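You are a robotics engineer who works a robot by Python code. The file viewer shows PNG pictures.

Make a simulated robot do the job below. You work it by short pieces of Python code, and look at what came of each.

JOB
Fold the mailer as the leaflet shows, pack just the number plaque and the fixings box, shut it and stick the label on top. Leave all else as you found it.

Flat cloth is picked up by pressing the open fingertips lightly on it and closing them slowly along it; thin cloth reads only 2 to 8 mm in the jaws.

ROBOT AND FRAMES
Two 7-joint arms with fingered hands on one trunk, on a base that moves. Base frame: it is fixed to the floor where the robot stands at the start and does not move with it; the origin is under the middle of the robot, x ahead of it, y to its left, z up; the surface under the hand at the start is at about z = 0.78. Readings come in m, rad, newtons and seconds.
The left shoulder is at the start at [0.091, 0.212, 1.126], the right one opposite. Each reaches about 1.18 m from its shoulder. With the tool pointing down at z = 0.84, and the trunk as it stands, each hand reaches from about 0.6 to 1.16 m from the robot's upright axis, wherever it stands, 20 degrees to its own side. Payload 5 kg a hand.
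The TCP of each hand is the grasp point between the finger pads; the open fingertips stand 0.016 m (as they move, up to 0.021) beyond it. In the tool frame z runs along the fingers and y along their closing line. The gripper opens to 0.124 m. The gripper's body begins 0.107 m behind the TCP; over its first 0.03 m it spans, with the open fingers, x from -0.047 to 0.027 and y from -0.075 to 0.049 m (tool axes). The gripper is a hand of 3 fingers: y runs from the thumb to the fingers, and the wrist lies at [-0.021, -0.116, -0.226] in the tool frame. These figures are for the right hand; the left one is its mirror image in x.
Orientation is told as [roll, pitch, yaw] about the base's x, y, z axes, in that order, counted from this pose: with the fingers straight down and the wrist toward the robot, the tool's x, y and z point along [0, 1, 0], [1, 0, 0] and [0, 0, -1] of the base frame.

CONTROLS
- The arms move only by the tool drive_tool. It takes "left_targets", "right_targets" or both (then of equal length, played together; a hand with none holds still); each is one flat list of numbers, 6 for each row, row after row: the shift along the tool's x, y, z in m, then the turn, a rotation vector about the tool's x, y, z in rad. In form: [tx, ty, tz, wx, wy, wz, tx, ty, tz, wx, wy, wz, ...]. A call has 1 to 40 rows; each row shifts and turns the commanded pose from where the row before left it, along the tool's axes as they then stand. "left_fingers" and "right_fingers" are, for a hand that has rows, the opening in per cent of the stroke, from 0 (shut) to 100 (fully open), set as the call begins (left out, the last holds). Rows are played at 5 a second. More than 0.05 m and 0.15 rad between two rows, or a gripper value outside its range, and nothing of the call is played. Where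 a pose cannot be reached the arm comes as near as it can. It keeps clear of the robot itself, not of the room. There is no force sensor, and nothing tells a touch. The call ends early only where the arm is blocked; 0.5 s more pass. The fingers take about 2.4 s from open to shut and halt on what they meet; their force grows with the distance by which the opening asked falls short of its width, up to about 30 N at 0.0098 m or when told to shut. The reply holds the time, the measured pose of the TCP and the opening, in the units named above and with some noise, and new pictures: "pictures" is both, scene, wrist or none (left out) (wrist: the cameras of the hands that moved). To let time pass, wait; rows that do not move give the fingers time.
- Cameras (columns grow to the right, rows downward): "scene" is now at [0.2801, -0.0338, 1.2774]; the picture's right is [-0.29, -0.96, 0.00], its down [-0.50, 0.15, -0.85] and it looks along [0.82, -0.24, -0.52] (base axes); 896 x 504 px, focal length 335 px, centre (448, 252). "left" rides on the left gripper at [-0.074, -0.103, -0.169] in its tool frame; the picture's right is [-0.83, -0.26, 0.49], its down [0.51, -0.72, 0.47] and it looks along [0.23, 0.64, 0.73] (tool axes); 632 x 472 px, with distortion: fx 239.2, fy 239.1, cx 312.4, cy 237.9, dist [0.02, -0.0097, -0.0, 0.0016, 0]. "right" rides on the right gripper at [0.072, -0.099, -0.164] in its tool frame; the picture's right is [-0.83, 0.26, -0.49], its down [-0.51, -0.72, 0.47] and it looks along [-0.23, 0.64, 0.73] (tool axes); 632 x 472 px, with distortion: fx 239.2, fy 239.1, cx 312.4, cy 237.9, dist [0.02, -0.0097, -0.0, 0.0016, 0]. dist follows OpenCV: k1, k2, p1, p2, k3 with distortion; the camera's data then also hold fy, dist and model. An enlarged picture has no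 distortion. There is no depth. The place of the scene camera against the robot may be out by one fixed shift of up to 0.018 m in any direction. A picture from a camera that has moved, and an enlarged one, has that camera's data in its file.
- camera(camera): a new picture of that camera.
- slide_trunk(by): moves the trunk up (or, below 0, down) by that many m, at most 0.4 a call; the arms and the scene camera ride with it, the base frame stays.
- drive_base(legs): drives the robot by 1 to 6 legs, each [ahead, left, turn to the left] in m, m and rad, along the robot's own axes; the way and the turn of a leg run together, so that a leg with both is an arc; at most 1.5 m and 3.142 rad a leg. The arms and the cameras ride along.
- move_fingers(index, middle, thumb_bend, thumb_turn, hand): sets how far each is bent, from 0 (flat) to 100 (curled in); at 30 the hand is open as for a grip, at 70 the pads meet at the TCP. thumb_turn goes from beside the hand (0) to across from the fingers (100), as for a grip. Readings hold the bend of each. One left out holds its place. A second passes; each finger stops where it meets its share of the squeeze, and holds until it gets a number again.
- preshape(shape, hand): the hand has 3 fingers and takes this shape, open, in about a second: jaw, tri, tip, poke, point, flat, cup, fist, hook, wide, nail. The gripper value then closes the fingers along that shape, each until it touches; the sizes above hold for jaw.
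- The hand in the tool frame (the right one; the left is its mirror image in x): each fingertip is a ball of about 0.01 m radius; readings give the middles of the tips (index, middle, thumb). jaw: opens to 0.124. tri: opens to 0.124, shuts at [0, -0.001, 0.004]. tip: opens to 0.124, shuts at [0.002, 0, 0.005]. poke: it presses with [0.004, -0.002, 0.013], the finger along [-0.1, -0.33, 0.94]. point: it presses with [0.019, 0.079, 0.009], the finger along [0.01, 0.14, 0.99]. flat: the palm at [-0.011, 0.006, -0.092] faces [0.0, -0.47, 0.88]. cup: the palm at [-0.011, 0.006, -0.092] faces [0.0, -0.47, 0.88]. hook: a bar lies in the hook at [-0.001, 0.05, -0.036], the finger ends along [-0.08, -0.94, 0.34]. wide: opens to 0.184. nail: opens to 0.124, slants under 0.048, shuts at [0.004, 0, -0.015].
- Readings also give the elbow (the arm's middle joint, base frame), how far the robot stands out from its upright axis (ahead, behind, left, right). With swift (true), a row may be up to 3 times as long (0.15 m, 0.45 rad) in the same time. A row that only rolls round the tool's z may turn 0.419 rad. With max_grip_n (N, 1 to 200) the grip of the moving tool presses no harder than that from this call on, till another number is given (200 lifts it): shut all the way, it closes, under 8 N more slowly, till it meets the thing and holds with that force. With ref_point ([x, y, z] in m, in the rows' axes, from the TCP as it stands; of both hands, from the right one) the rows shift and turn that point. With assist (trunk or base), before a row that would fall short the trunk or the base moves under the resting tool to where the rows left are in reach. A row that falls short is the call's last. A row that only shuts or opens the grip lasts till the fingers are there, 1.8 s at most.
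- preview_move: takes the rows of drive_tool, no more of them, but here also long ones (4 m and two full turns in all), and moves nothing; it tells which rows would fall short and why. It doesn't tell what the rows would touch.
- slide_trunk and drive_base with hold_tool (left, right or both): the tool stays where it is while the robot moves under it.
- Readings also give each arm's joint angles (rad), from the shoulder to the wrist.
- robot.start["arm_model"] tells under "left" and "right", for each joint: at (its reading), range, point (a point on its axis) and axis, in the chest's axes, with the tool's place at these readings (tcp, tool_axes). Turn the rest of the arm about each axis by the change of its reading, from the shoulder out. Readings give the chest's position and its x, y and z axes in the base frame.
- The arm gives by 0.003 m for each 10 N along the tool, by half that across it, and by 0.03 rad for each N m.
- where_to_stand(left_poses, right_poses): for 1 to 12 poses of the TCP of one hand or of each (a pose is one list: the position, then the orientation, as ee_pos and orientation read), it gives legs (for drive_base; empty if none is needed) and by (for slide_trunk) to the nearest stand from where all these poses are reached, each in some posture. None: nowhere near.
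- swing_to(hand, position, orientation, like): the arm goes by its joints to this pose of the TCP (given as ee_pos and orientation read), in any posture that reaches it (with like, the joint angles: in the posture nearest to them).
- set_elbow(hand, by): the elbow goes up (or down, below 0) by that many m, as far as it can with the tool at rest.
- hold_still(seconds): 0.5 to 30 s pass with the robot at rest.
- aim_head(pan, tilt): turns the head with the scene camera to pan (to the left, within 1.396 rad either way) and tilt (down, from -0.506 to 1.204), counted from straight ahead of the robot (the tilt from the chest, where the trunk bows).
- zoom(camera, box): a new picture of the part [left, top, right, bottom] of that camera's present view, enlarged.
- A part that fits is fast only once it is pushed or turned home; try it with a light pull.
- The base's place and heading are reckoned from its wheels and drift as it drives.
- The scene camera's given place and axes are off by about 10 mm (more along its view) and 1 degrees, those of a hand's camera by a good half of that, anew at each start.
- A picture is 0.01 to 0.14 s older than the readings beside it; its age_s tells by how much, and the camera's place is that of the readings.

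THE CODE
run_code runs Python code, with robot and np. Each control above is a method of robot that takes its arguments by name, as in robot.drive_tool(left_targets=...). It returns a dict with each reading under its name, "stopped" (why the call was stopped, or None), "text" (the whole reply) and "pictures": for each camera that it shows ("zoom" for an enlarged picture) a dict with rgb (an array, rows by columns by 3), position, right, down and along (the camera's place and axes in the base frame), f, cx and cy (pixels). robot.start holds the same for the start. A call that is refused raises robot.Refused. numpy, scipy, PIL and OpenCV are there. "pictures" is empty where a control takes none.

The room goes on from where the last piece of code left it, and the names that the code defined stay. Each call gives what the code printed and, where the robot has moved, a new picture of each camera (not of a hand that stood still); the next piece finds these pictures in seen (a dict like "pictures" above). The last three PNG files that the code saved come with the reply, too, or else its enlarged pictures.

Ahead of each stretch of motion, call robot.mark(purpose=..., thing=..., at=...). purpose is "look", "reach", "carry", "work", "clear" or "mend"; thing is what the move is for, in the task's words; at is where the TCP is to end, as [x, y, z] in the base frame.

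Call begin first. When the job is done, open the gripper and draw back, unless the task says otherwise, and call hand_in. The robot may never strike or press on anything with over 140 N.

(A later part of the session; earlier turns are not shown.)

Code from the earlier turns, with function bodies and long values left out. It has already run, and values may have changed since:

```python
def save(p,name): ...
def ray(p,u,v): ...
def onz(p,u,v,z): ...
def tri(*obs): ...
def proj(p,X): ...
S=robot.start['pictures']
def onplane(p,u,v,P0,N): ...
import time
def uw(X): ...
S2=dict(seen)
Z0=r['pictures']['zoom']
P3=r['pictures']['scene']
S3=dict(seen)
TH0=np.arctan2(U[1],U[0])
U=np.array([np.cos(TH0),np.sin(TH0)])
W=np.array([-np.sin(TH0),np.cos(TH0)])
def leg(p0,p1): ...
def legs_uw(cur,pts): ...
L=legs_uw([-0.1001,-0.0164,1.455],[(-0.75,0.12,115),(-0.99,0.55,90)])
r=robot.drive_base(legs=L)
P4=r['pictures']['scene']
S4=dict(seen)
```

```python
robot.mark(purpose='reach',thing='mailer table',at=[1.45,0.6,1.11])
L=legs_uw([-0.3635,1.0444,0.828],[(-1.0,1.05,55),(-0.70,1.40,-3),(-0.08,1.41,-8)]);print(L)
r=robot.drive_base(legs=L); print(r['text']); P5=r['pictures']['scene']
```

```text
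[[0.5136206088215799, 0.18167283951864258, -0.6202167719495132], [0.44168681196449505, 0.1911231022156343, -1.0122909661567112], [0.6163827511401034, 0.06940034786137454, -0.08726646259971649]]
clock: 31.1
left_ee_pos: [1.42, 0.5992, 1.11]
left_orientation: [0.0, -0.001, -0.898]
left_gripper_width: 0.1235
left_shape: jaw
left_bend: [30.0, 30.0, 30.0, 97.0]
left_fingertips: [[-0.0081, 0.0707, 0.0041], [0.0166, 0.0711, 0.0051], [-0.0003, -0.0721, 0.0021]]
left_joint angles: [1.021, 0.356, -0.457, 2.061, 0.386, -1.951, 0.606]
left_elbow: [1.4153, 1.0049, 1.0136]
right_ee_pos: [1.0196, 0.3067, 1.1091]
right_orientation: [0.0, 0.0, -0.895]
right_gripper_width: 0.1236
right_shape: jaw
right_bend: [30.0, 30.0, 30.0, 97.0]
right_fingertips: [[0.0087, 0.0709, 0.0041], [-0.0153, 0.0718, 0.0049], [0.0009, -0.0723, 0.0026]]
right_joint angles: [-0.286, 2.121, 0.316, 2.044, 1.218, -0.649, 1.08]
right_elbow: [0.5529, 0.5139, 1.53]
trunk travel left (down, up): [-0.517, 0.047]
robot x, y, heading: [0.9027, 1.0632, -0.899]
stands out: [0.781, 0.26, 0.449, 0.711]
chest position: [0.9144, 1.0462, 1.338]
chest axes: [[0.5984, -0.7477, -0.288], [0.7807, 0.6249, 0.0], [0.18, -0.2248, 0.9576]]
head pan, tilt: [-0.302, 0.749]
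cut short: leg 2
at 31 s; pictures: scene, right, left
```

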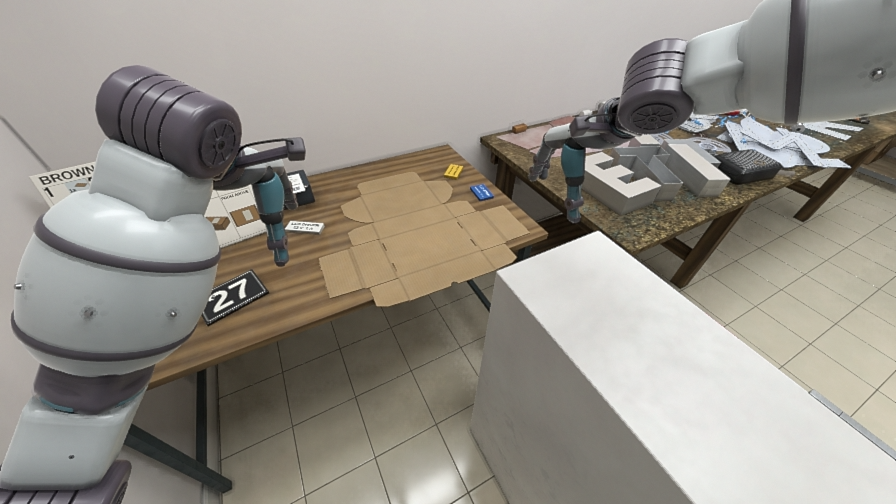

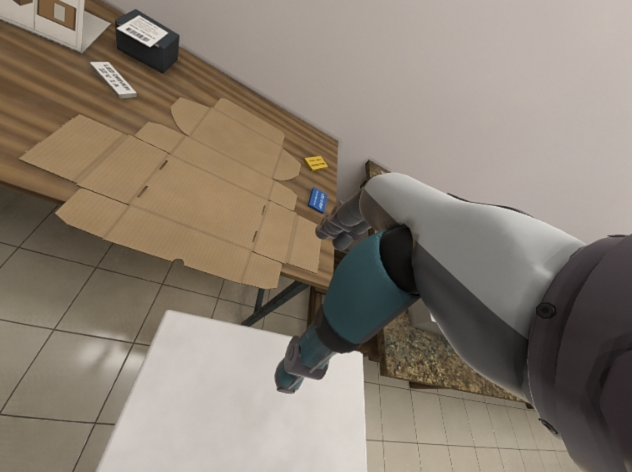

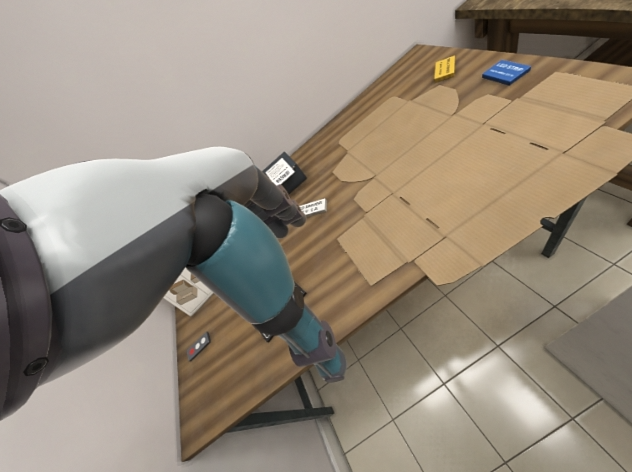

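```python
print(r['stopped']); R5=r
S5=dict(seen)
def zoom(cam,box,name=None):
    p=robot.zoom(camera=cam,box=box)['pictures']['zoom']
    if name: save(p,name)
    return p
Za=zoom('scene',[305,160,565,310],'z1.png')
Zb=zoom('right',[10,70,340,310],'z2.png')
Zc=zoom('left',[325,55,632,295],'z3.png')
for z in (Za,Zb,Zc): print({a:(b if a!='rgb' else b.shape) for a,b in z.items()})
```

```text
None
{'position': array([0.9945, 0.8981, 1.479 ]), 'right': array([-0.9312, -0.3646, -0.0001]), 'down': array([-0.2482,  0.6342, -0.7323]), 'along': array([ 0.267 , -0.6819, -0.681 ]), 'f': 1125.4, 'cx': 491.7, 'cy': 309.1, 'age_s': 0.04, 'rgb': (504, 896, 3)}
{'position': array([1.0126, 0.4288, 1.2733]), 'right': array([-0.4842, -0.7235,  0.492 ]), 'down': array([-0.8473,  0.2471, -0.4703]), 'along': array([ 0.2187, -0.6446, -0.7327]), 'f': 454.8, 'cx': 579.6, 'cy': 328.3, 'age_s': 0.029, 'rgb': (472, 632, 3)}
{'position': array([1.2981, 0.6323, 1.2783]), 'right': array([-0.8122, -0.3137, -0.4918]), 'down': array([-0.0541,  0.88  , -0.472 ]), 'along': array([ 0.5808, -0.3567, -0.7317]), 'f': 469.8, 'cx': -10.1, 'cy': 360.3, 'age_s': 0.051, 'rgb': (472, 632, 3)}
at 31 s; pictures: z1.png, z2.png, z3.png
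```

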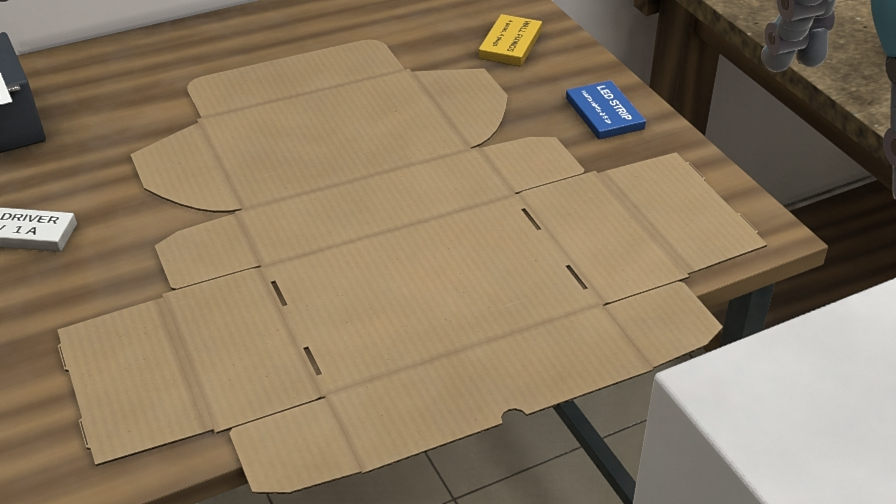

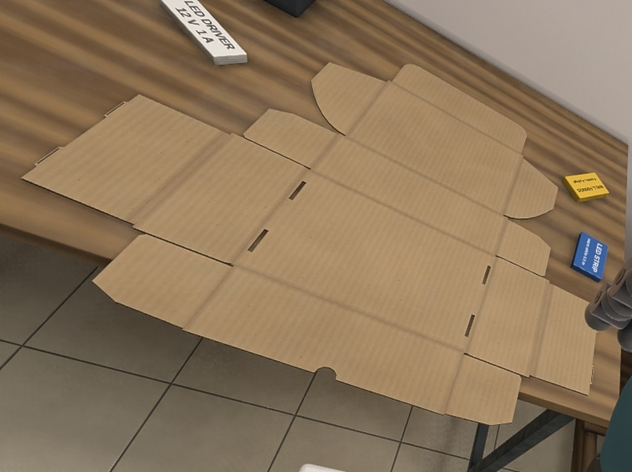

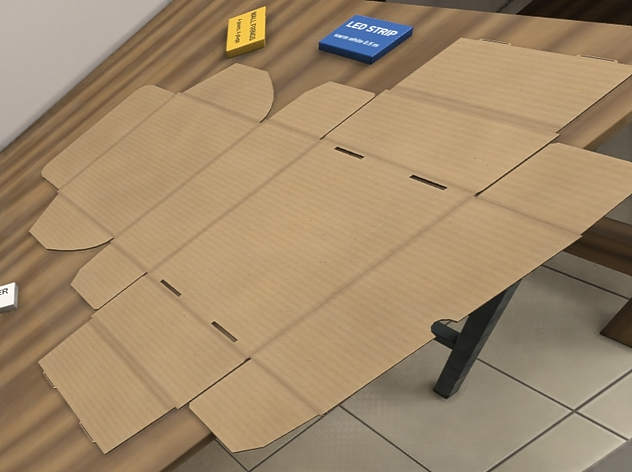

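```python
pts=dict(LF=[(95,464),(22,177),(105,453)],LB=[(58,329),(139,95),(39,363)],RB=[(677,153),None,(463,39)],RF=[(766,245),(589,393),None],
sLF=[(312,361),(258,240),(224,331)],sLB=[(279,293),(297,189),(171,287)],sRF=[(577,277),(469,325),(428,182)],sRB=[(531,219),(486,274),(349,153)],
lidL=[(131,154),(329,62),(29,232)],lidR=[(486,69),None,(237,63)],eFL=[(230,430),(142,233),(189,404)],eFL2=[(252,491),(93,281),(233,452)],eFR=[(683,282),(520,376),(553,143)],
fL=[(362,472),(184,329),(323,416)],fR=[(652,367),(447,414),(581,236)])
for k,v in pts.items():
    X,e=tri(*[(z,*p) for z,p in zip((Za,Zb,Zc),v) if p]);
    s=''
    if v[1] and v[2]: X2,e2=tri((Zb,*v[1]),(Zc,*v[2])); s=f'{uw(X2)} {e2}'
    print(k,uw(X),e,s)
```

```text
LF [0.749 1.376 0.781] [0.0105, 0.0134, 0.0067] [0.756 1.385 0.757] [0.0067, 0.0067]
LB [0.903 1.376 0.788] [0.0149, 0.0167, 0.0085] [0.918 1.387 0.759] [0.0082, 0.0082]
RB [0.949 0.711 0.75 ] [0.0097, 0.0097] 
RF [0.714 0.781 0.834] [0.0062, 0.0062] 
sLF [0.784 1.189 0.783] [0.0103, 0.0112, 0.0079] [0.79  1.192 0.765] [0.0064, 0.0064]
sLB [0.872 1.19  0.788] [0.0121, 0.0125, 0.0086] [0.881 1.194 0.769] [0.0071, 0.0071]
sRF [0.784 0.937 0.784] [0.0127, 0.0084, 0.0087] [0.789 0.939 0.773] [0.0049, 0.0049]
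sRB [0.874 0.94  0.787] [0.0145, 0.0097, 0.0094] [0.881 0.941 0.773] [0.0051, 0.0051]
lidL [1.122 1.267 0.796] [0.0194, 0.0184, 0.0107] [1.145 1.276 0.768] [0.0092, 0.0092]
lidR [1.218 0.818 0.736] [0.0116, 0.0116] 
eFL [0.738 1.272 0.782] [0.0095, 0.0114, 0.0071] [0.744 1.277 0.763] [0.0062, 0.0062]
eFL2 [0.675 1.272 0.778] [0.0089, 0.0104, 0.0065] [0.678 1.277 0.759] [0.005, 0.005]
eFR [0.742 0.852 0.781] [0.0141, 0.0083, 0.0082] [0.745 0.856 0.774] [0.0038, 0.0038]
fL [0.657 1.189 0.778] [0.0078, 0.0074, 0.006] [0.659 1.192 0.763] [0.0032, 0.0032]
fR [0.662 0.927 0.777] [0.0095, 0.0047, 0.0067] [0.664 0.928 0.767] [0.0021, 0.0021]
at 31 s; pictures: none, as the robot has not moved
```

```python
z=zoom('right',[10,100,130,215],'z1.png')
z=zoom('right',[105,0,200,75],'z2.png')
z=zoom('scene',[335,165,465,238],'z3.png')
```

```text
at 31 s; pictures: z1.png, z2.png, z3.png
```

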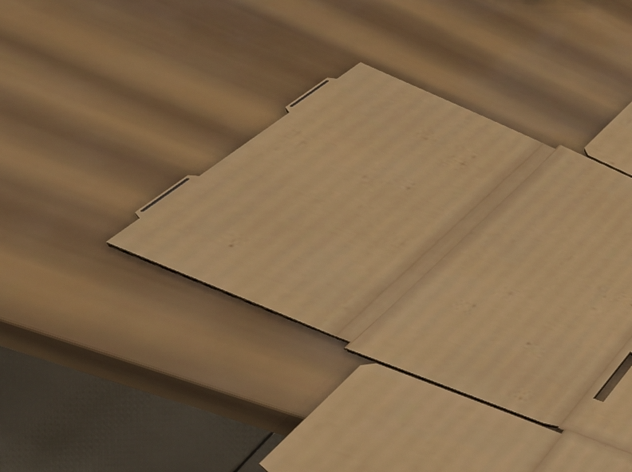

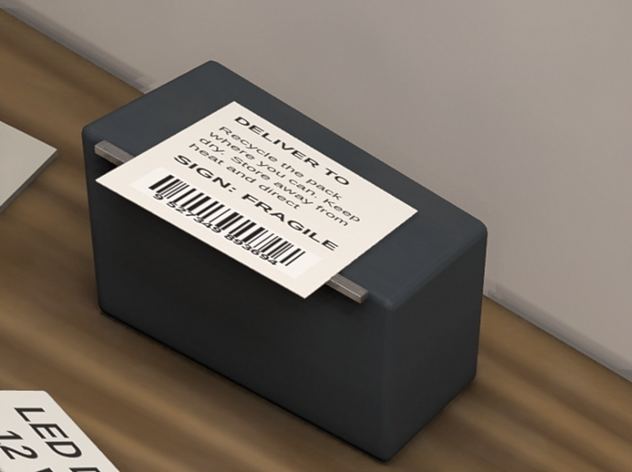

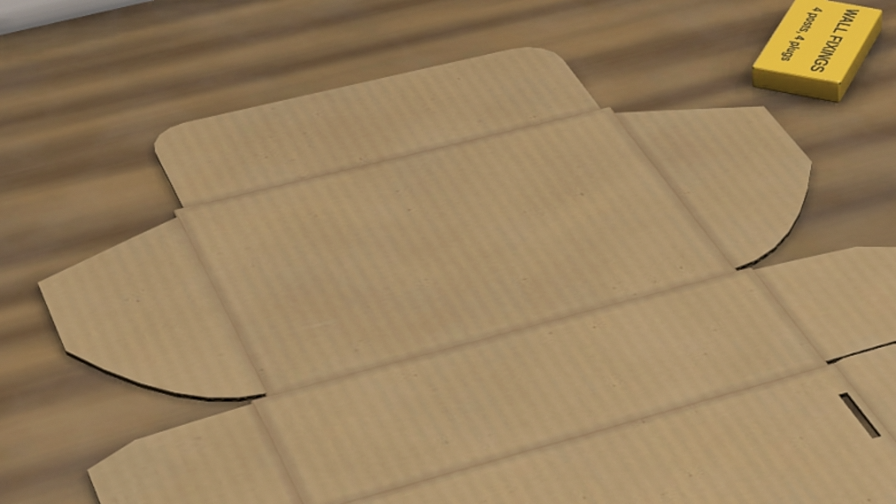

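```python
z=zoom('scene',[505,100,625,230],'z1.png')
z=zoom('right',[255,180,400,400],'z2.png')
z=zoom('scene',[170,150,340,335],'z3.png')
```

```text
at 31 s; pictures: z1.png, z2.png, z3.png
```

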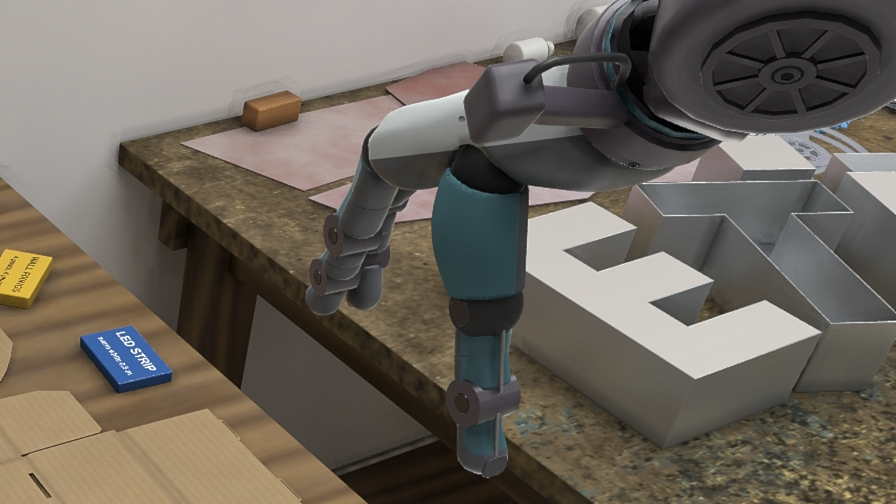

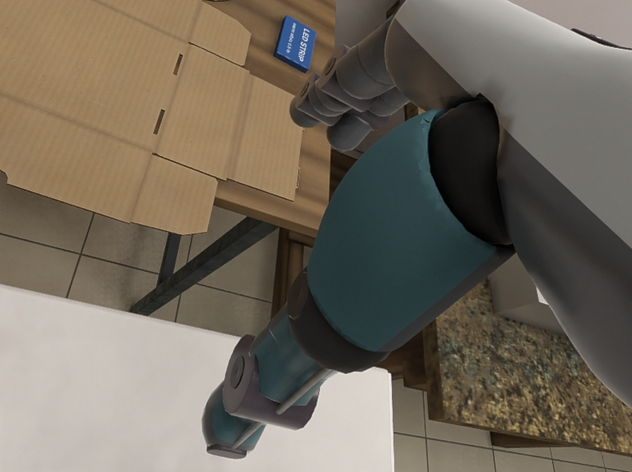

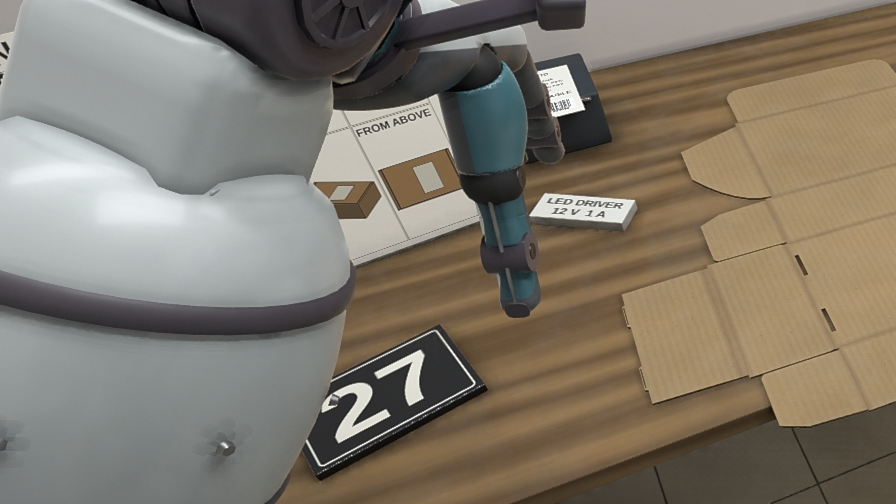

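```python
open('/workdir/runs/start0/lib.py','w').write('''
import numpy as np, cv2
from scipy.spatial.transform import Rotation as Rot
from PIL import Image
TH0=np.arctan2(-0.683,0.73)
RW=Rot.from_euler('z',TH0).as_matrix()   # room (u,w,z) -> base
def toB(X): return np.array(X,float)@RW.T
def toR(X): return np.array(X,float)@RW
R0=np.array([[0,1,0],[1,0,0],[0,0,-1.]]).T
def ori2R(o): return Rot.from_euler('xyz',o).as_matrix()@R0
def R2ori(R): return Rot.from_matrix(R@R0.T).as_euler('xyz')
def pose(r,h): return toR(r[h+'_ee_pos']),RW.T@ori2R(r[h+'_orientation'])
def tips(r,h):
    p,R=pose(r,h); return p+np.array(r[h+'_fingertips'])@R.T
CAL={c:np.zeros(6) for c in ('scene','left','right')}
def campose(p,cal=None):
    c=(cal or CAL)[p['cam']]
    M=np.stack([p['right'],p['down'],p['along']],1);a,_,b=np.linalg.svd(M);M=RW.T@a@b
    o=toR(p['position'])+M@c[:3];M=M@Rot.from_rotvec(c[3:]).as_matrix()
    return o,M
def prj(p,X,cal=None):
    o,M=campose(p,cal);X=np.array(X,float);c=(X-o)@M
    x,y=c[...,0]/c[...,2],c[...,1]/c[...,2]
    if p.get('dist') is not None:
        k1,k2,p1,p2,k3=p['dist'];r2=x*x+y*y;s=1+k1*r2+k2*r2*r2+k3*r2**3
        x,y=x*s+2*p1*x*y+p2*(r2+2*x*x),y*s+p1*(r2+2*y*y)+2*p2*x*y
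    return np.stack([p['cx']+p['f']*x,p['cy']+p['f']*y],-1)
def rayR(p,u,v,cal=None):
    o,M=campose(p,cal)
    if p.get('dist') is not None:
        K=np.array([[p['f'],0,p['cx']],[0,p['f'],p['cy']],[0,0,1.]])
        x,y=cv2.undistortPoints(np.array([[[u,v]]],float),K,np.array(p['dist'],float))[0,0]
    else: x,y=(u-p['cx'])/p['f'],(v-p['cy'])/p['f']
    d=M@np.array([x,y,1.]);return o,d/np.linalg.norm(d)
def onZ(p,u,v,z):
    o,d=rayR(p,u,v);return o+d*(z-o[2])/d[2]
def onP(p,u,v,P0,N):
    o,d=rayR(p,u,v);N=np.array(N,float);return o+d*((np.array(P0)-o)@N)/(d@N)
def triR(*obs):
    A=np.zeros((3,3));b=np.zeros(3);R=[]
    for p,u,v in obs:
        o,d=rayR(p,u,v);M=np.eye(3)-np.outer(d,d);A+=M;b+=M@o;R.append((o,M))
    X=np.linalg.solve(A,b)
    return X,[round(float(np.linalg.norm(M@(X-o))),4) for o,M in R]
def ortho(pics,u0,u1,w0,w1,z,res):
    us=np.arange(u1,u0,-res);ws=np.arange(w1,w0,-res)
    Wg,Ug=np.meshgrid(ws,us);X=np.stack([Ug,Wg,np.full_like(Ug,z)],-1)
    out=np.zeros(Ug.shape+(3,),np.uint8)
    for p in pics:
        q=prj(p,X).astype(np.float32);H,Wd=p['rgb'].shape[:2]
        o,M=campose(p)
        m=(q[...,0]>1)&(q[...,0]<Wd-2)&(q[...,1]>1)&(q[...,1]<H-2)&((X-o)@M[:,2]>0.02)
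        im=cv2.remap(p['rgb'],q[...,0],q[...,1],cv2.INTER_LINEAR);out[m]=im[m]
    return out
''')
exec(open('/workdir/runs/start0/lib.py').read())
def zoom(cam,box,name=None):
    p=robot.zoom(camera=cam,box=[float(b) for b in box])['pictures']['zoom'];p['cam']=cam
    if name: save(p,name)
    return p
def tag(S):
    for k,v in S.items():
        if k in CAL: v['cam']=k
    return S
for s in (S,S2,S3,S4,S5): tag(s)
Za['cam']='scene';Zb['cam']='right';Zc['cam']='left';Z0['cam']='right'
def tiles(cam,box,k=4):
    Wd,H=(896,504) if cam=='scene' else (632,472)
    tw,th=Wd/k,H/k;out=[]
    nx=max(1,int(np.ceil((box[2]-box[0])/(tw*.92))));ny=max(1,int(np.ceil((box[3]-box[1])/(th*.92))))
    for x in np.linspace(box[0],max(box[0],box[2]-tw),nx):
        for y in np.linspace(box[1],max(box[1],box[3]-th),ny):
            out.append(zoom(cam,[x,y,min(Wd,x+tw),min(H,y+th)]))
    return out
t=time.time()
T5={'scene':tiles('scene',[190,135,570,335],5),'right':tiles('right',[0,0,350,310],4),'left':tiles('left',[255,35,632,300],4)}
print(time.time()-t,[len(v) for v in T5.values()])
for i,c in enumerate(T5):
    Image.fromarray(ortho([S5[c]]+T5[c],0.62,1.42,0.58,1.72,0.775,0.001)).save(f'o{i}.png')
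```

```text
10.954923868179321 [9, 9, 9]
at 31 s; pictures: o0.png, o1.png, o2.png
```

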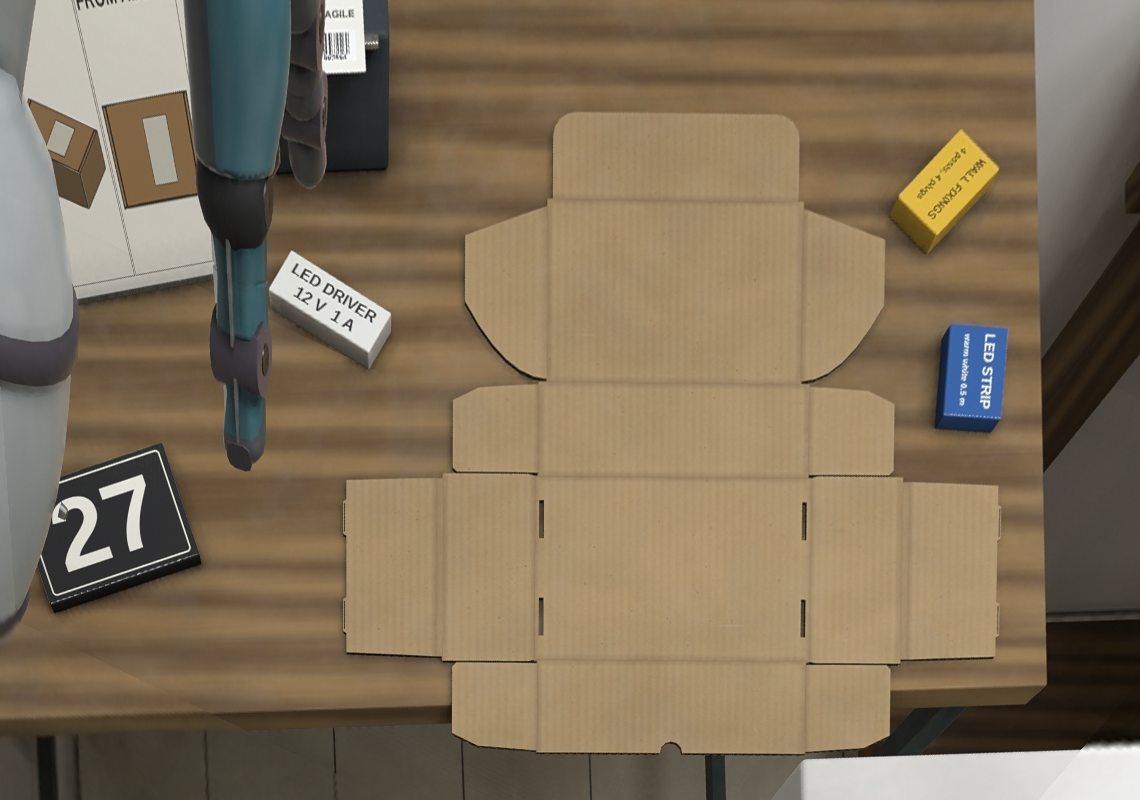

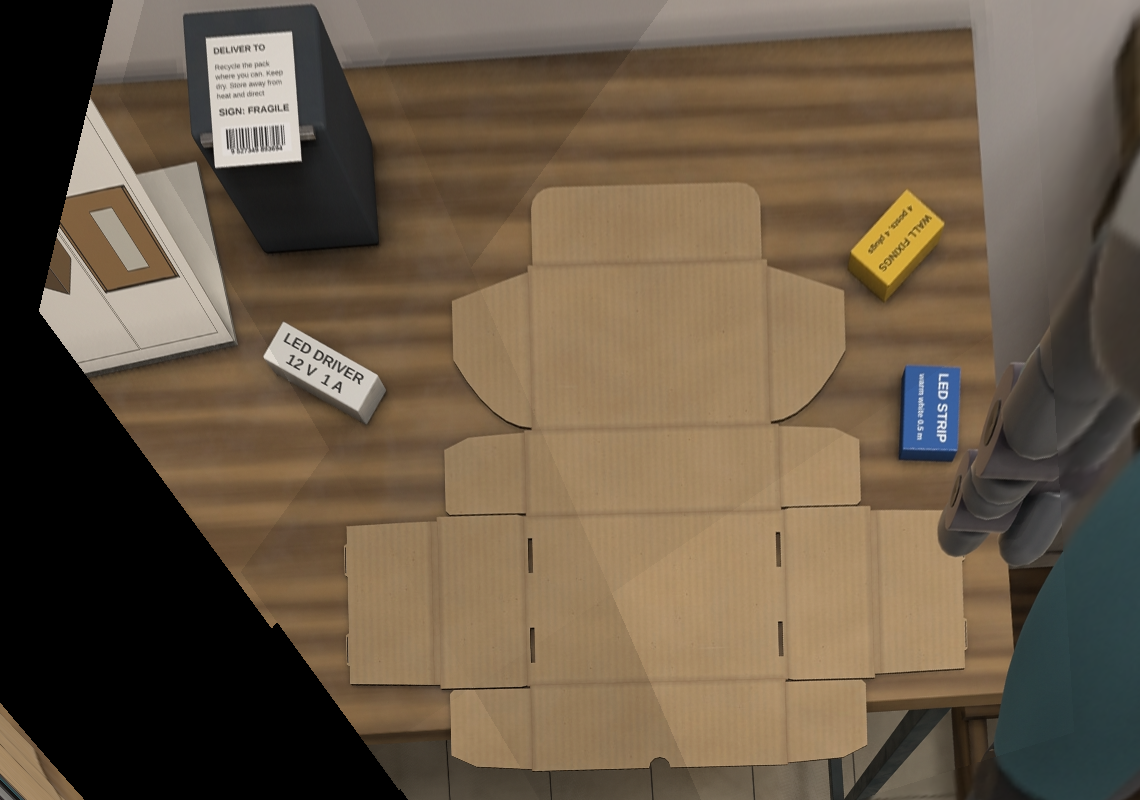

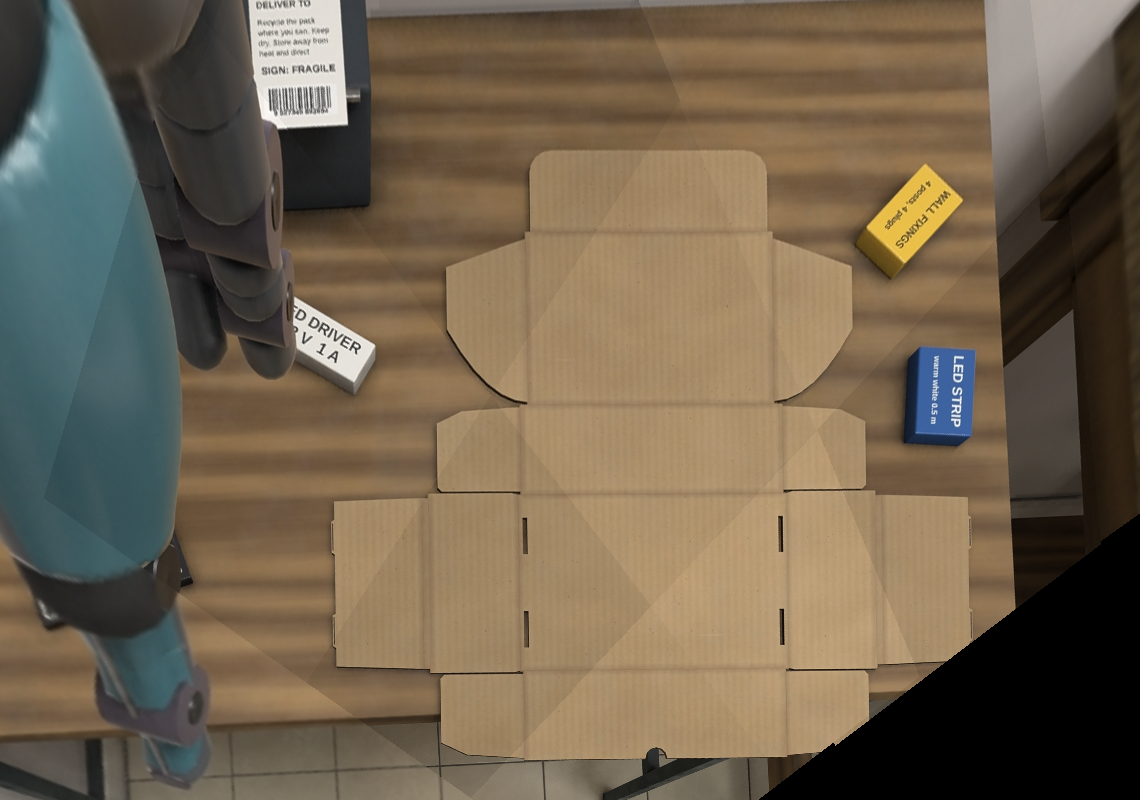

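```python
from PIL import ImageDraw
def tipview(cam,r,h,k=6,pad=14):
    X=tips(r,h);P=zoom(cam,[0,0,*( (896,504) if cam=='scene' else (632,472))]);P0=dict(seen[cam],cam=cam)
    out=[]
    for x in X:
        q=prj(P0,x);Wd,H=(896,504) if cam=='scene' else (632,472)
        z=zoom(cam,[q[0]-Wd/k/2,q[1]-H/k/2,q[0]+Wd/k/2,q[1]+H/k/2]);out.append(z)
    return out
TV={}
sheet=Image.new('RGB',(4*300,3*300))
for j,(cam,h) in enumerate([('scene','left'),('scene','right'),('left','left'),('right','right')]):
    TV[cam,h]=tipview(cam,R5,h)
    for i,z in enumerate(TV[cam,h]):
        x=tips(R5,h)[i];q=prj(z,x);o,M=campose(z);rad=0.01*z['f']/((x-o)@M[:,2])
        s=max(60,rad*1.6)
        im=Image.fromarray(z['rgb']).transform((300,300),Image.AFFINE,(2*s/300,0,q[0]-s,0,2*s/300,q[1]-s),Image.BICUBIC)
        z['crop']=(q[0]-s,q[1]-s,2*s/300)
        d=ImageDraw.Draw(im);ang=np.linspace(0,6.283,40);a=(x-o)/np.linalg.norm(x-o);e1=np.cross(a,[0,1,0]);e1/=np.linalg.norm(e1);e2=np.cross(a,e1)
        c=(prj(z,x+0.01*(np.outer(np.cos(ang),e1)+np.outer(np.sin(ang),e2)))-q+s)*150/s
        d.line([tuple(p) for p in c],fill=(255,0,0));sheet.paste(im,(j*300,i*300))
sheet.save('t.png')
```

```text
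at 31 s; pictures: t.png
```

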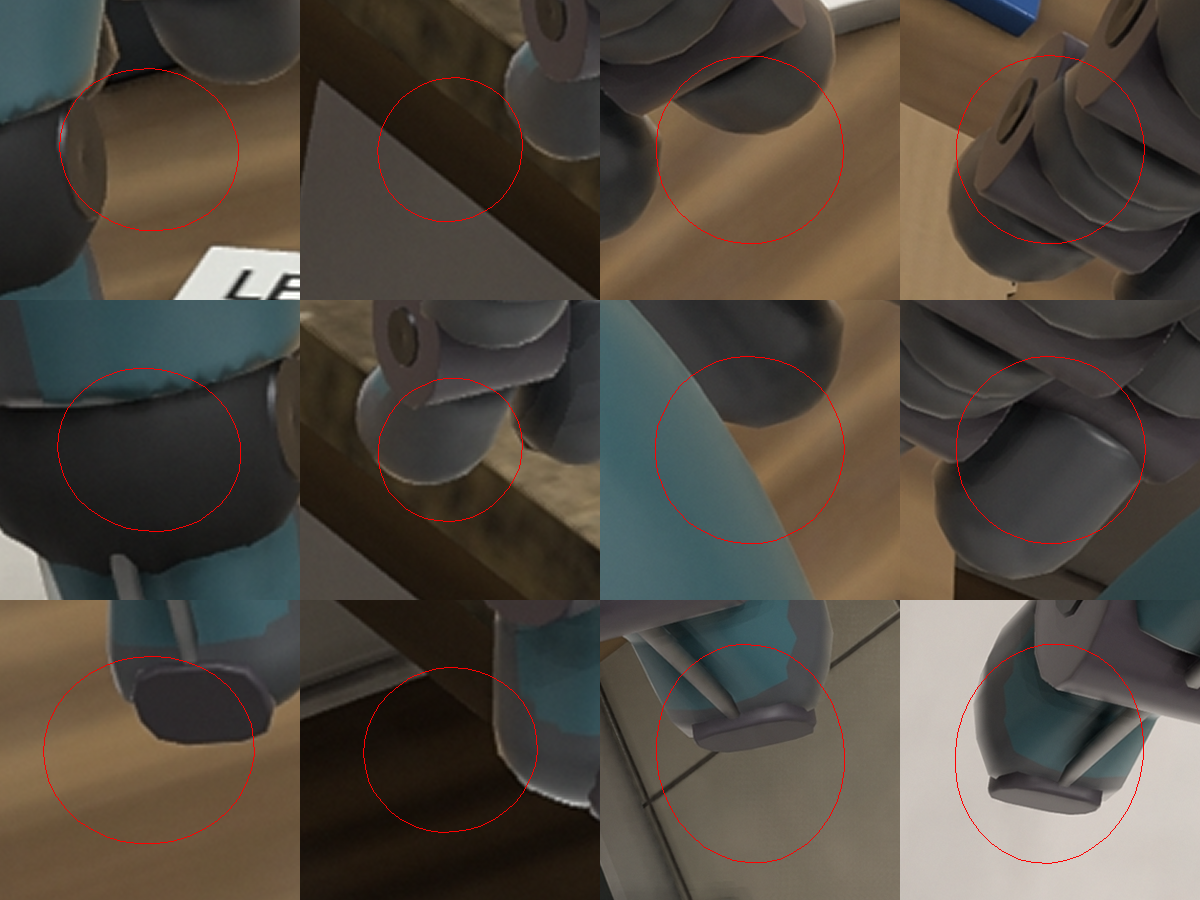

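```python
from scipy.optimize import least_squares
def light(p): return {k:v for k,v in p.items() if k!='rgb'}
KNOWN=[]  # (pic,u,v,X,sigma_m)
def addtip(cam,h,tile,i,xy,s):
    z=TV[cam,h][tile];x0,y0,k=z['crop'];KNOWN.append((light(z),x0+k*xy[0],y0+k*xy[1],tips(R5,h)[i],s))
addtip('scene','left',0,0,(232,5),.0012);addtip('scene','left',2,2,(205,42),.002)
addtip('scene','right',1,0,(128,113),.001);addtip('scene','right',1,1,(285,92),.0012);addtip('scene','right',2,2,(280,125),.002)
addtip('left','left',0,0,(150,47),.001);addtip('left','left',1,1,(158,40),.001);addtip('left','left',2,2,(140,50),.002)
addtip('right','right',0,0,(135,195),.001);addtip('right','right',1,1,(122,190),.001);addtip('right','right',2,2,(162,110),.002)
man={'left':[(335,501),(337,666),(968,497),(447,267),(852,267),(526,232),(772,232),(526,629),(781,533),(442,743)],
'scene':[(347,480),(347,652),(998,486),(465,235),(885,240),(548,199),(804,202),(541,616),(804,521),(452,734)],
'right':[(347,526),(350,683),None,(452,300),(844,290),(528,266),(767,259),(532,645),(779,549),(451,755)]}
Hm={}
for c in ('scene','right'):
    a=np.array([p for p,q in zip(man['left'],man[c]) if q],float);b=np.array([q for q in man[c] if q],float)
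    Hm[c]=cv2.findHomography(a,b)[0]
Hm['left']=np.eye(3)
feats=dict(LB=(335,501),LF=(337,666),RB=(968,497),lidL=(447,267),lidL2=(447,329),lidR=(852,267),lidR2=(852,327),tL=(526,233),tR=(772,233),tipL=(536,156),tipR=(761,156),
 sLFa=(526,611),sLFb=(526,647),sLBa=(525,518),sLBb=(525,553),sRFa=(782,609),sRFb=(782,644),sRBa=(781,516),sRBb=(781,551),eFL=(442,743),eFL1=(442,676),eFR1=(868,673),
 eBL=(437,423),eBL1=(440,489),eBR=(865,421),eBR1=(864,487),oLB=(428,494),oLF=(430,672),oRB=(876,492),oRF=(877,667),notch=(656,750),hL=(524,403),hR=(778,402),fL=(526,759))
def o2r(px,z=0.775): return np.array([1.42-px[1]*.001,1.72-px[0]*.001,z])
OBS={}
sheet=Image.new('RGB',(12*100,9*100))
for n,(k,px) in enumerate(feats.items()):
    res=.00025
    def patch(c,half):
        g=np.arange(-half,half+1)*0.25;gx,gy=np.meshgrid(px[0]+g,px[1]+g)
        q=cv2.perspectiveTransform(np.stack([gx,gy],-1).reshape(1,-1,2),Hm[c]).reshape(gx.shape+(2,))
        X=np.stack([1.42-q[...,1]*.001,1.72-q[...,0]*.001,np.full(gx.shape,.775)],-1)
        best=None
        for p in T5[c]:
            qq=prj(p,X).astype(np.float32);H,Wd=p['rgb'].shape[:2];m=min(qq[...,0].min(),Wd-qq[...,0].max(),qq[...,1].min(),H-qq[...,1].max())
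            if best is None or m>best[0]: best=(m,p,qq)
        m,p,qq=best
        return cv2.remap(p['rgb'],qq[...,0],qq[...,1],cv2.INTER_LINEAR,borderMode=cv2.BORDER_REPLICATE),p,qq
    ref,p,qq=patch('left',36);OBS[k]=[(light(p),*qq[36,36])]
    sheet.paste(Image.fromarray(ref).resize((98,98)),((n%12)*100,(n//12)*300))
    for j,c in enumerate(('scene','right')):
        im,p,qq=patch(c,60)
        f=lambda a:cv2.GaussianBlur(cv2.cvtColor(a,cv2.COLOR_RGB2GRAY).astype(np.float32),(0,0),1.5)
        M=cv2.matchTemplate(f(im),f(ref),cv2.TM_CCOEFF_NORMED);_,mx,_,loc=cv2.minMaxLoc(M)
        if mx>0.75 and 0<loc[0]<48 and 0<loc[1]<48:
            OBS[k].append((light(p),*qq[loc[1]+36,loc[0]+36]))
            sheet.paste(Image.fromarray(im[loc[1]:loc[1]+73,loc[0]:loc[0]+73]).resize((98,98)),((n%12)*100,(n//12)*300+100+100*j))
sheet.save('t.png')
```

```text
at 31 s; pictures: t.png
```

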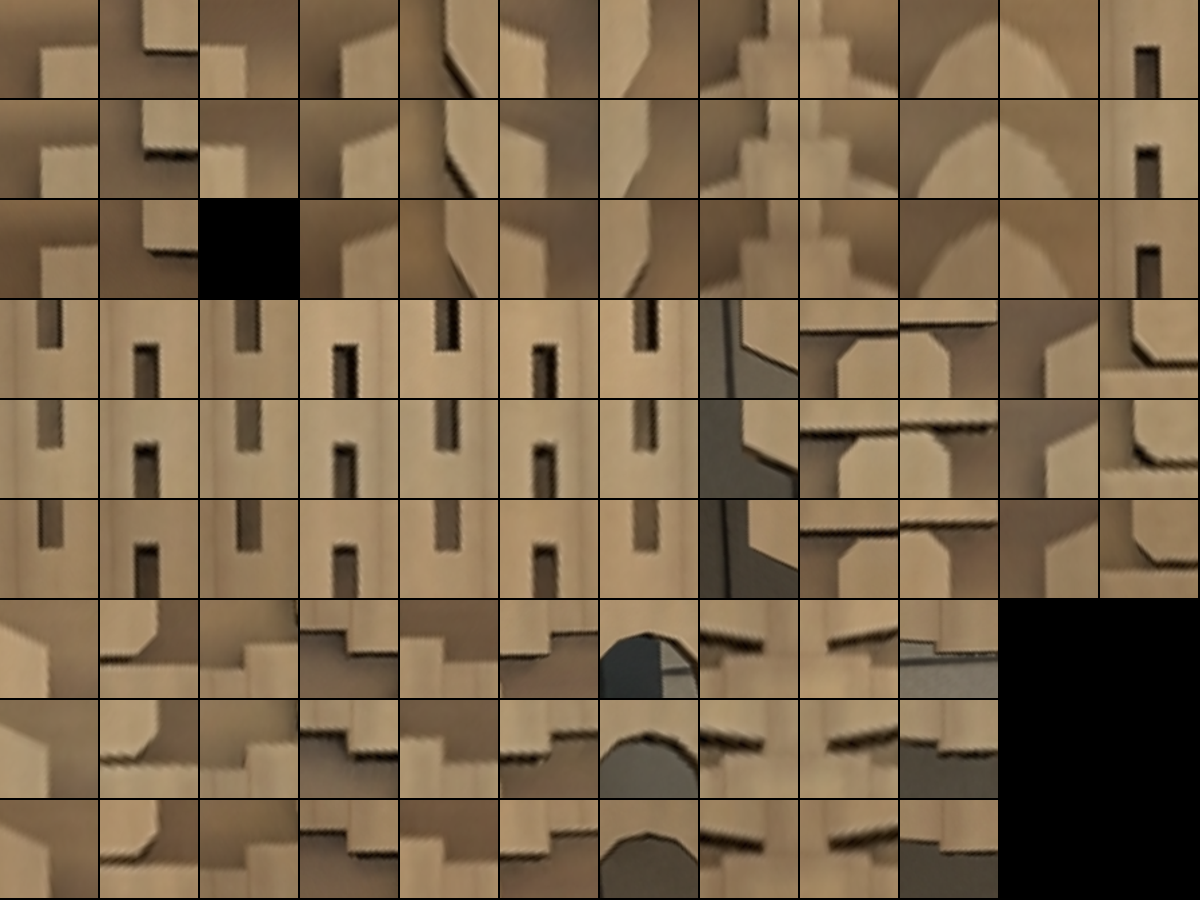

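```python
def triC(obs,cal):
    A=np.zeros((3,3));b=np.zeros(3);R=[]
    for p,u,v in obs:
        o,d=rayR(p,u,v,cal);M=np.eye(3)-np.outer(d,d);A+=M;b+=M@o;R.append((o,M))
    X=np.linalg.solve(A,b);return X,np.concatenate([M@(X-o) for o,M in R])
LEVEL=[k for k in OBS if k[0]=='s']
def resid(x,sig=.0005):
    cal={c:x[6*i:6*i+6] for i,c in enumerate(('scene','left','right'))}
    r=[x[:3]/[.009,.009,.012],x[3:6]/.015,x[6:9]/.005,x[9:12]/.01,x[12:15]/.005,x[15:18]/.01]
    for p,u,v,X,s in KNOWN:
        o,d=rayR(p,u,v,cal);e=X-o;r.append((e-d*(e@d))/s)
    zs=[]
    for k,obs in OBS.items():
        X,e=triC(obs,cal);r.append(e/sig)
        if k in LEVEL: zs.append(X[2])
    r.append((np.array(zs)-np.mean(zs))/.0006)
    return np.concatenate(r)
def solve():
    x0=np.concatenate([CAL[c] for c in ('scene','left','right')])
    s=least_squares(resid,x0,x_scale=.01,loss='soft_l1',f_scale=2)
    for i,c in enumerate(('scene','left','right')): CAL[c]=s.x[6*i:6*i+6];print(c,CAL[c])
    print('cost',s.cost,'sd',np.sqrt(np.diag(np.linalg.inv(s.jac.T@s.jac))));return s
s=solve()
for p,u,v,X,sg in KNOWN:
    o,d=rayR(p,u,v);e=X-o;print(p['cam'],(e-d*(e@d))*1000)
F={}
for k,obs in OBS.items():
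    X,e=triC(obs,CAL);F[k]=X;print(k,X,round(np.abs(e).max()*1000,2))
```

```text
scene [-0.0059 -0.0014  0.0078 -0.0176 -0.0083 -0.026 ]
left [-0.0006  0.0099 -0.0035 -0.0029  0.0033 -0.0103]
right [ 0.0013 -0.0037 -0.0162  0.0031  0.0002  0.0051]
cost 14.479408215789384 sd [0.0027 0.0023 0.0013 0.0033 0.0034 0.0018 0.0011 0.001  0.002  0.0035 0.0034 0.0019 0.0012 0.0011 0.0021 0.0037 0.0035 0.0018]
scene [-0.0471  0.2735 -0.0353]
scene [ 1.622  -1.7235  1.5245]
scene [-0.3425 -0.7637  0.4129]
scene [ 0.1503 -0.1301  0.3508]
scene [ 0.4499 -0.7885  1.2809]
left [-0.3504  0.1393 -0.3612]
left [-0.367   0.9351 -0.0957]
left [ 1.2301 -0.6406  0.1033]
right [-0.2272  0.3651 -0.3922]
right [ 0.0344  0.2227 -0.1097]
right [ 0.3504  0.542  -0.1926]
LB [0.9037 1.3895 0.7782] 0.12
LF [0.7412 1.3862 0.778 ] 0.17
RB [0.9164 0.7588 0.7782] 0.01
lidL [1.1352 1.2808 0.7788] 0.12
lidL2 [1.0748 1.2803 0.7783] 0.09
lidR [1.1425 0.8779 0.7784] 0.07
lidR2 [1.0829 0.8775 0.7789] 0.17
tL [1.1707 1.2028 0.7783] 0.16
tR [1.1754 0.9578 0.778 ] 0.03
tipL [1.2454 1.1938 0.7791] 0.07
tipR [1.2508 0.9699 0.7783] 0.12
sLFa [0.7977 1.1996 0.7783] 0.08
sLFb [0.7621 1.1992 0.7783] 0.1
sLBa [0.8896 1.2014 0.7781] 0.02
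sLBb [0.855  1.2011 0.7782] 0.06
sRFa [0.8027 0.9442 0.7781] 0.1
sRFb [0.7679 0.944  0.7783] 0.05
sRBa [0.8947 0.9464 0.7782] 0.12
sRBb [0.8602 0.9458 0.7781] 0.07
eFL [0.6658 1.282  0.779 ] 0.24
eFL1 [0.7325 1.2824 0.778 ] 0.06
eFR1 [0.7397 0.8579 0.7786] 0.11
eBL [0.982  1.2895 0.7782] 0.11
eBL1 [0.9174 1.2859 0.7779] 0.09
eBR [0.9897 0.8637 0.7789] 0.12
eBR1 [0.9245 0.8637 0.7785] 0.09
oLB [0.9123 1.2977 0.7779] 0.09
oLF [0.7367 1.2942 0.7774] 0.14
oRB [0.9201 0.8512 0.7781] 0.09
oRF [0.7462 0.8482 0.7779] 0.1
notch [0.6615 1.0688 0.778 ] 0.13
hL [1.0037 1.2031 0.7776] 0.04
hR [1.008  0.9501 0.778 ] 0.12
fL [0.6512 1.1984 0.7778] 0.1
at 31 s; pictures: none, as the robot has not moved
```

```python
C0=np.mean([F[k] for k in LEVEL],0)
d=(F['LB']-F['RB']+F['tL']-F['tR']+F['oLF']-F['oRF']+F['oLB']-F['oRB']);psi=np.arctan2(-d[0],d[1]);print(C0,np.degrees(psi))
RM=Rot.from_euler('z',psi).as_matrix()
for k in F: print(k,(F[k]-C0)@RM*1000)
def orthoM(pics,a0,a1,b0,b1,z,res,C=None,R=None):
    C=C0 if C is None else C;R=RM if R is None else R
    Bg,Ag=np.meshgrid(np.arange(b1,b0,-res),np.arange(a1,a0,-res));X=np.stack([Ag,Bg,np.full_like(Ag,z)],-1)@R.T+C
    out=np.zeros(Ag.shape+(3,),np.uint8)
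    for p in pics:
        q=prj(p,X).astype(np.float32);H,Wd=p['rgb'].shape[:2]
        m=(q[...,0]>1)&(q[...,0]<Wd-2)&(q[...,1]>1)&(q[...,1]<H-2)
        im=cv2.remap(p['rgb'],q[...,0],q[...,1],cv2.INTER_LINEAR);out[m]=im[m]
    return out
Image.fromarray(orthoM([S5['right']]+T5['right'],-.2,.2,-.02,.34,0,.0004)).save('o0.png')
Image.fromarray(orthoM([S5['left']]+T5['left'],.06,.46,-.02,.34,0,.0004)).save('o1.png')
Image.fromarray(ortho([S5['scene']]+T5['scene'],0.42,1.52,0.58,1.98,0.776,0.00125)).save('o2.png')
```

```text
[0.8287 1.0727 0.7782] 1.1216656873040973
LB [ 81.1713 315.2392   0.0146]
LF [-81.373  315.1853  -0.2379]
RB [  81.5086 -315.5961   -0.0231]
lidL [310.4755 202.1024   0.553 ]
lidL2 [250.0949 202.6893   0.0751]
lidR [ 309.9269 -200.8848    0.2324]
lidR2 [ 250.3288 -200.1441    0.6654]
tL [344.4601 123.3825   0.1292]
tR [ 344.3364 -121.6394   -0.2294]
tipL [418.9156 112.9211   0.9411]
tipR [ 419.9372 -111.0466    0.1393]
sLFa [-28.5838 127.4344   0.0466]
sLFb [-64.1827 127.8098   0.0665]
sLBa [ 63.3487 127.4474  -0.0616]
sLBb [ 28.7529 127.8237   0.0352]
sRFa [ -28.5331 -127.9398   -0.1124]
sRFb [ -63.3409 -127.4951    0.0667]
sRBa [  63.5153 -127.5964    0.0326]
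sRBb [  29.0237 -127.4842   -0.0736]
eFL [-158.7601  212.4286    0.7913]
eFL1 [-92.1058 211.5214  -0.1874]
eFR1 [ -93.1851 -213.0128    0.4044]
eBL [157.4318 213.7084   0.0178]
eBL1 [ 92.8108 211.3724  -0.3269]
eBR [ 156.8805 -212.1491    0.657 ]
eBR1 [  91.69   -210.8286    0.2526]
oLB [ 87.9603 223.311   -0.3443]
oLF [-87.6597 223.275   -0.8108]
oRB [  87.003  -223.2582   -0.1165]
oRF [ -86.9158 -222.8724   -0.3253]
notch [-167.2868   -0.6095   -0.1723]
hL [177.4506 126.9685  -0.6422]
hR [ 176.87   -126.0463   -0.2563]
fL [-175.0065  129.1172   -0.3862]
at 31 s; pictures: o0.png, o1.png, o2.png
```

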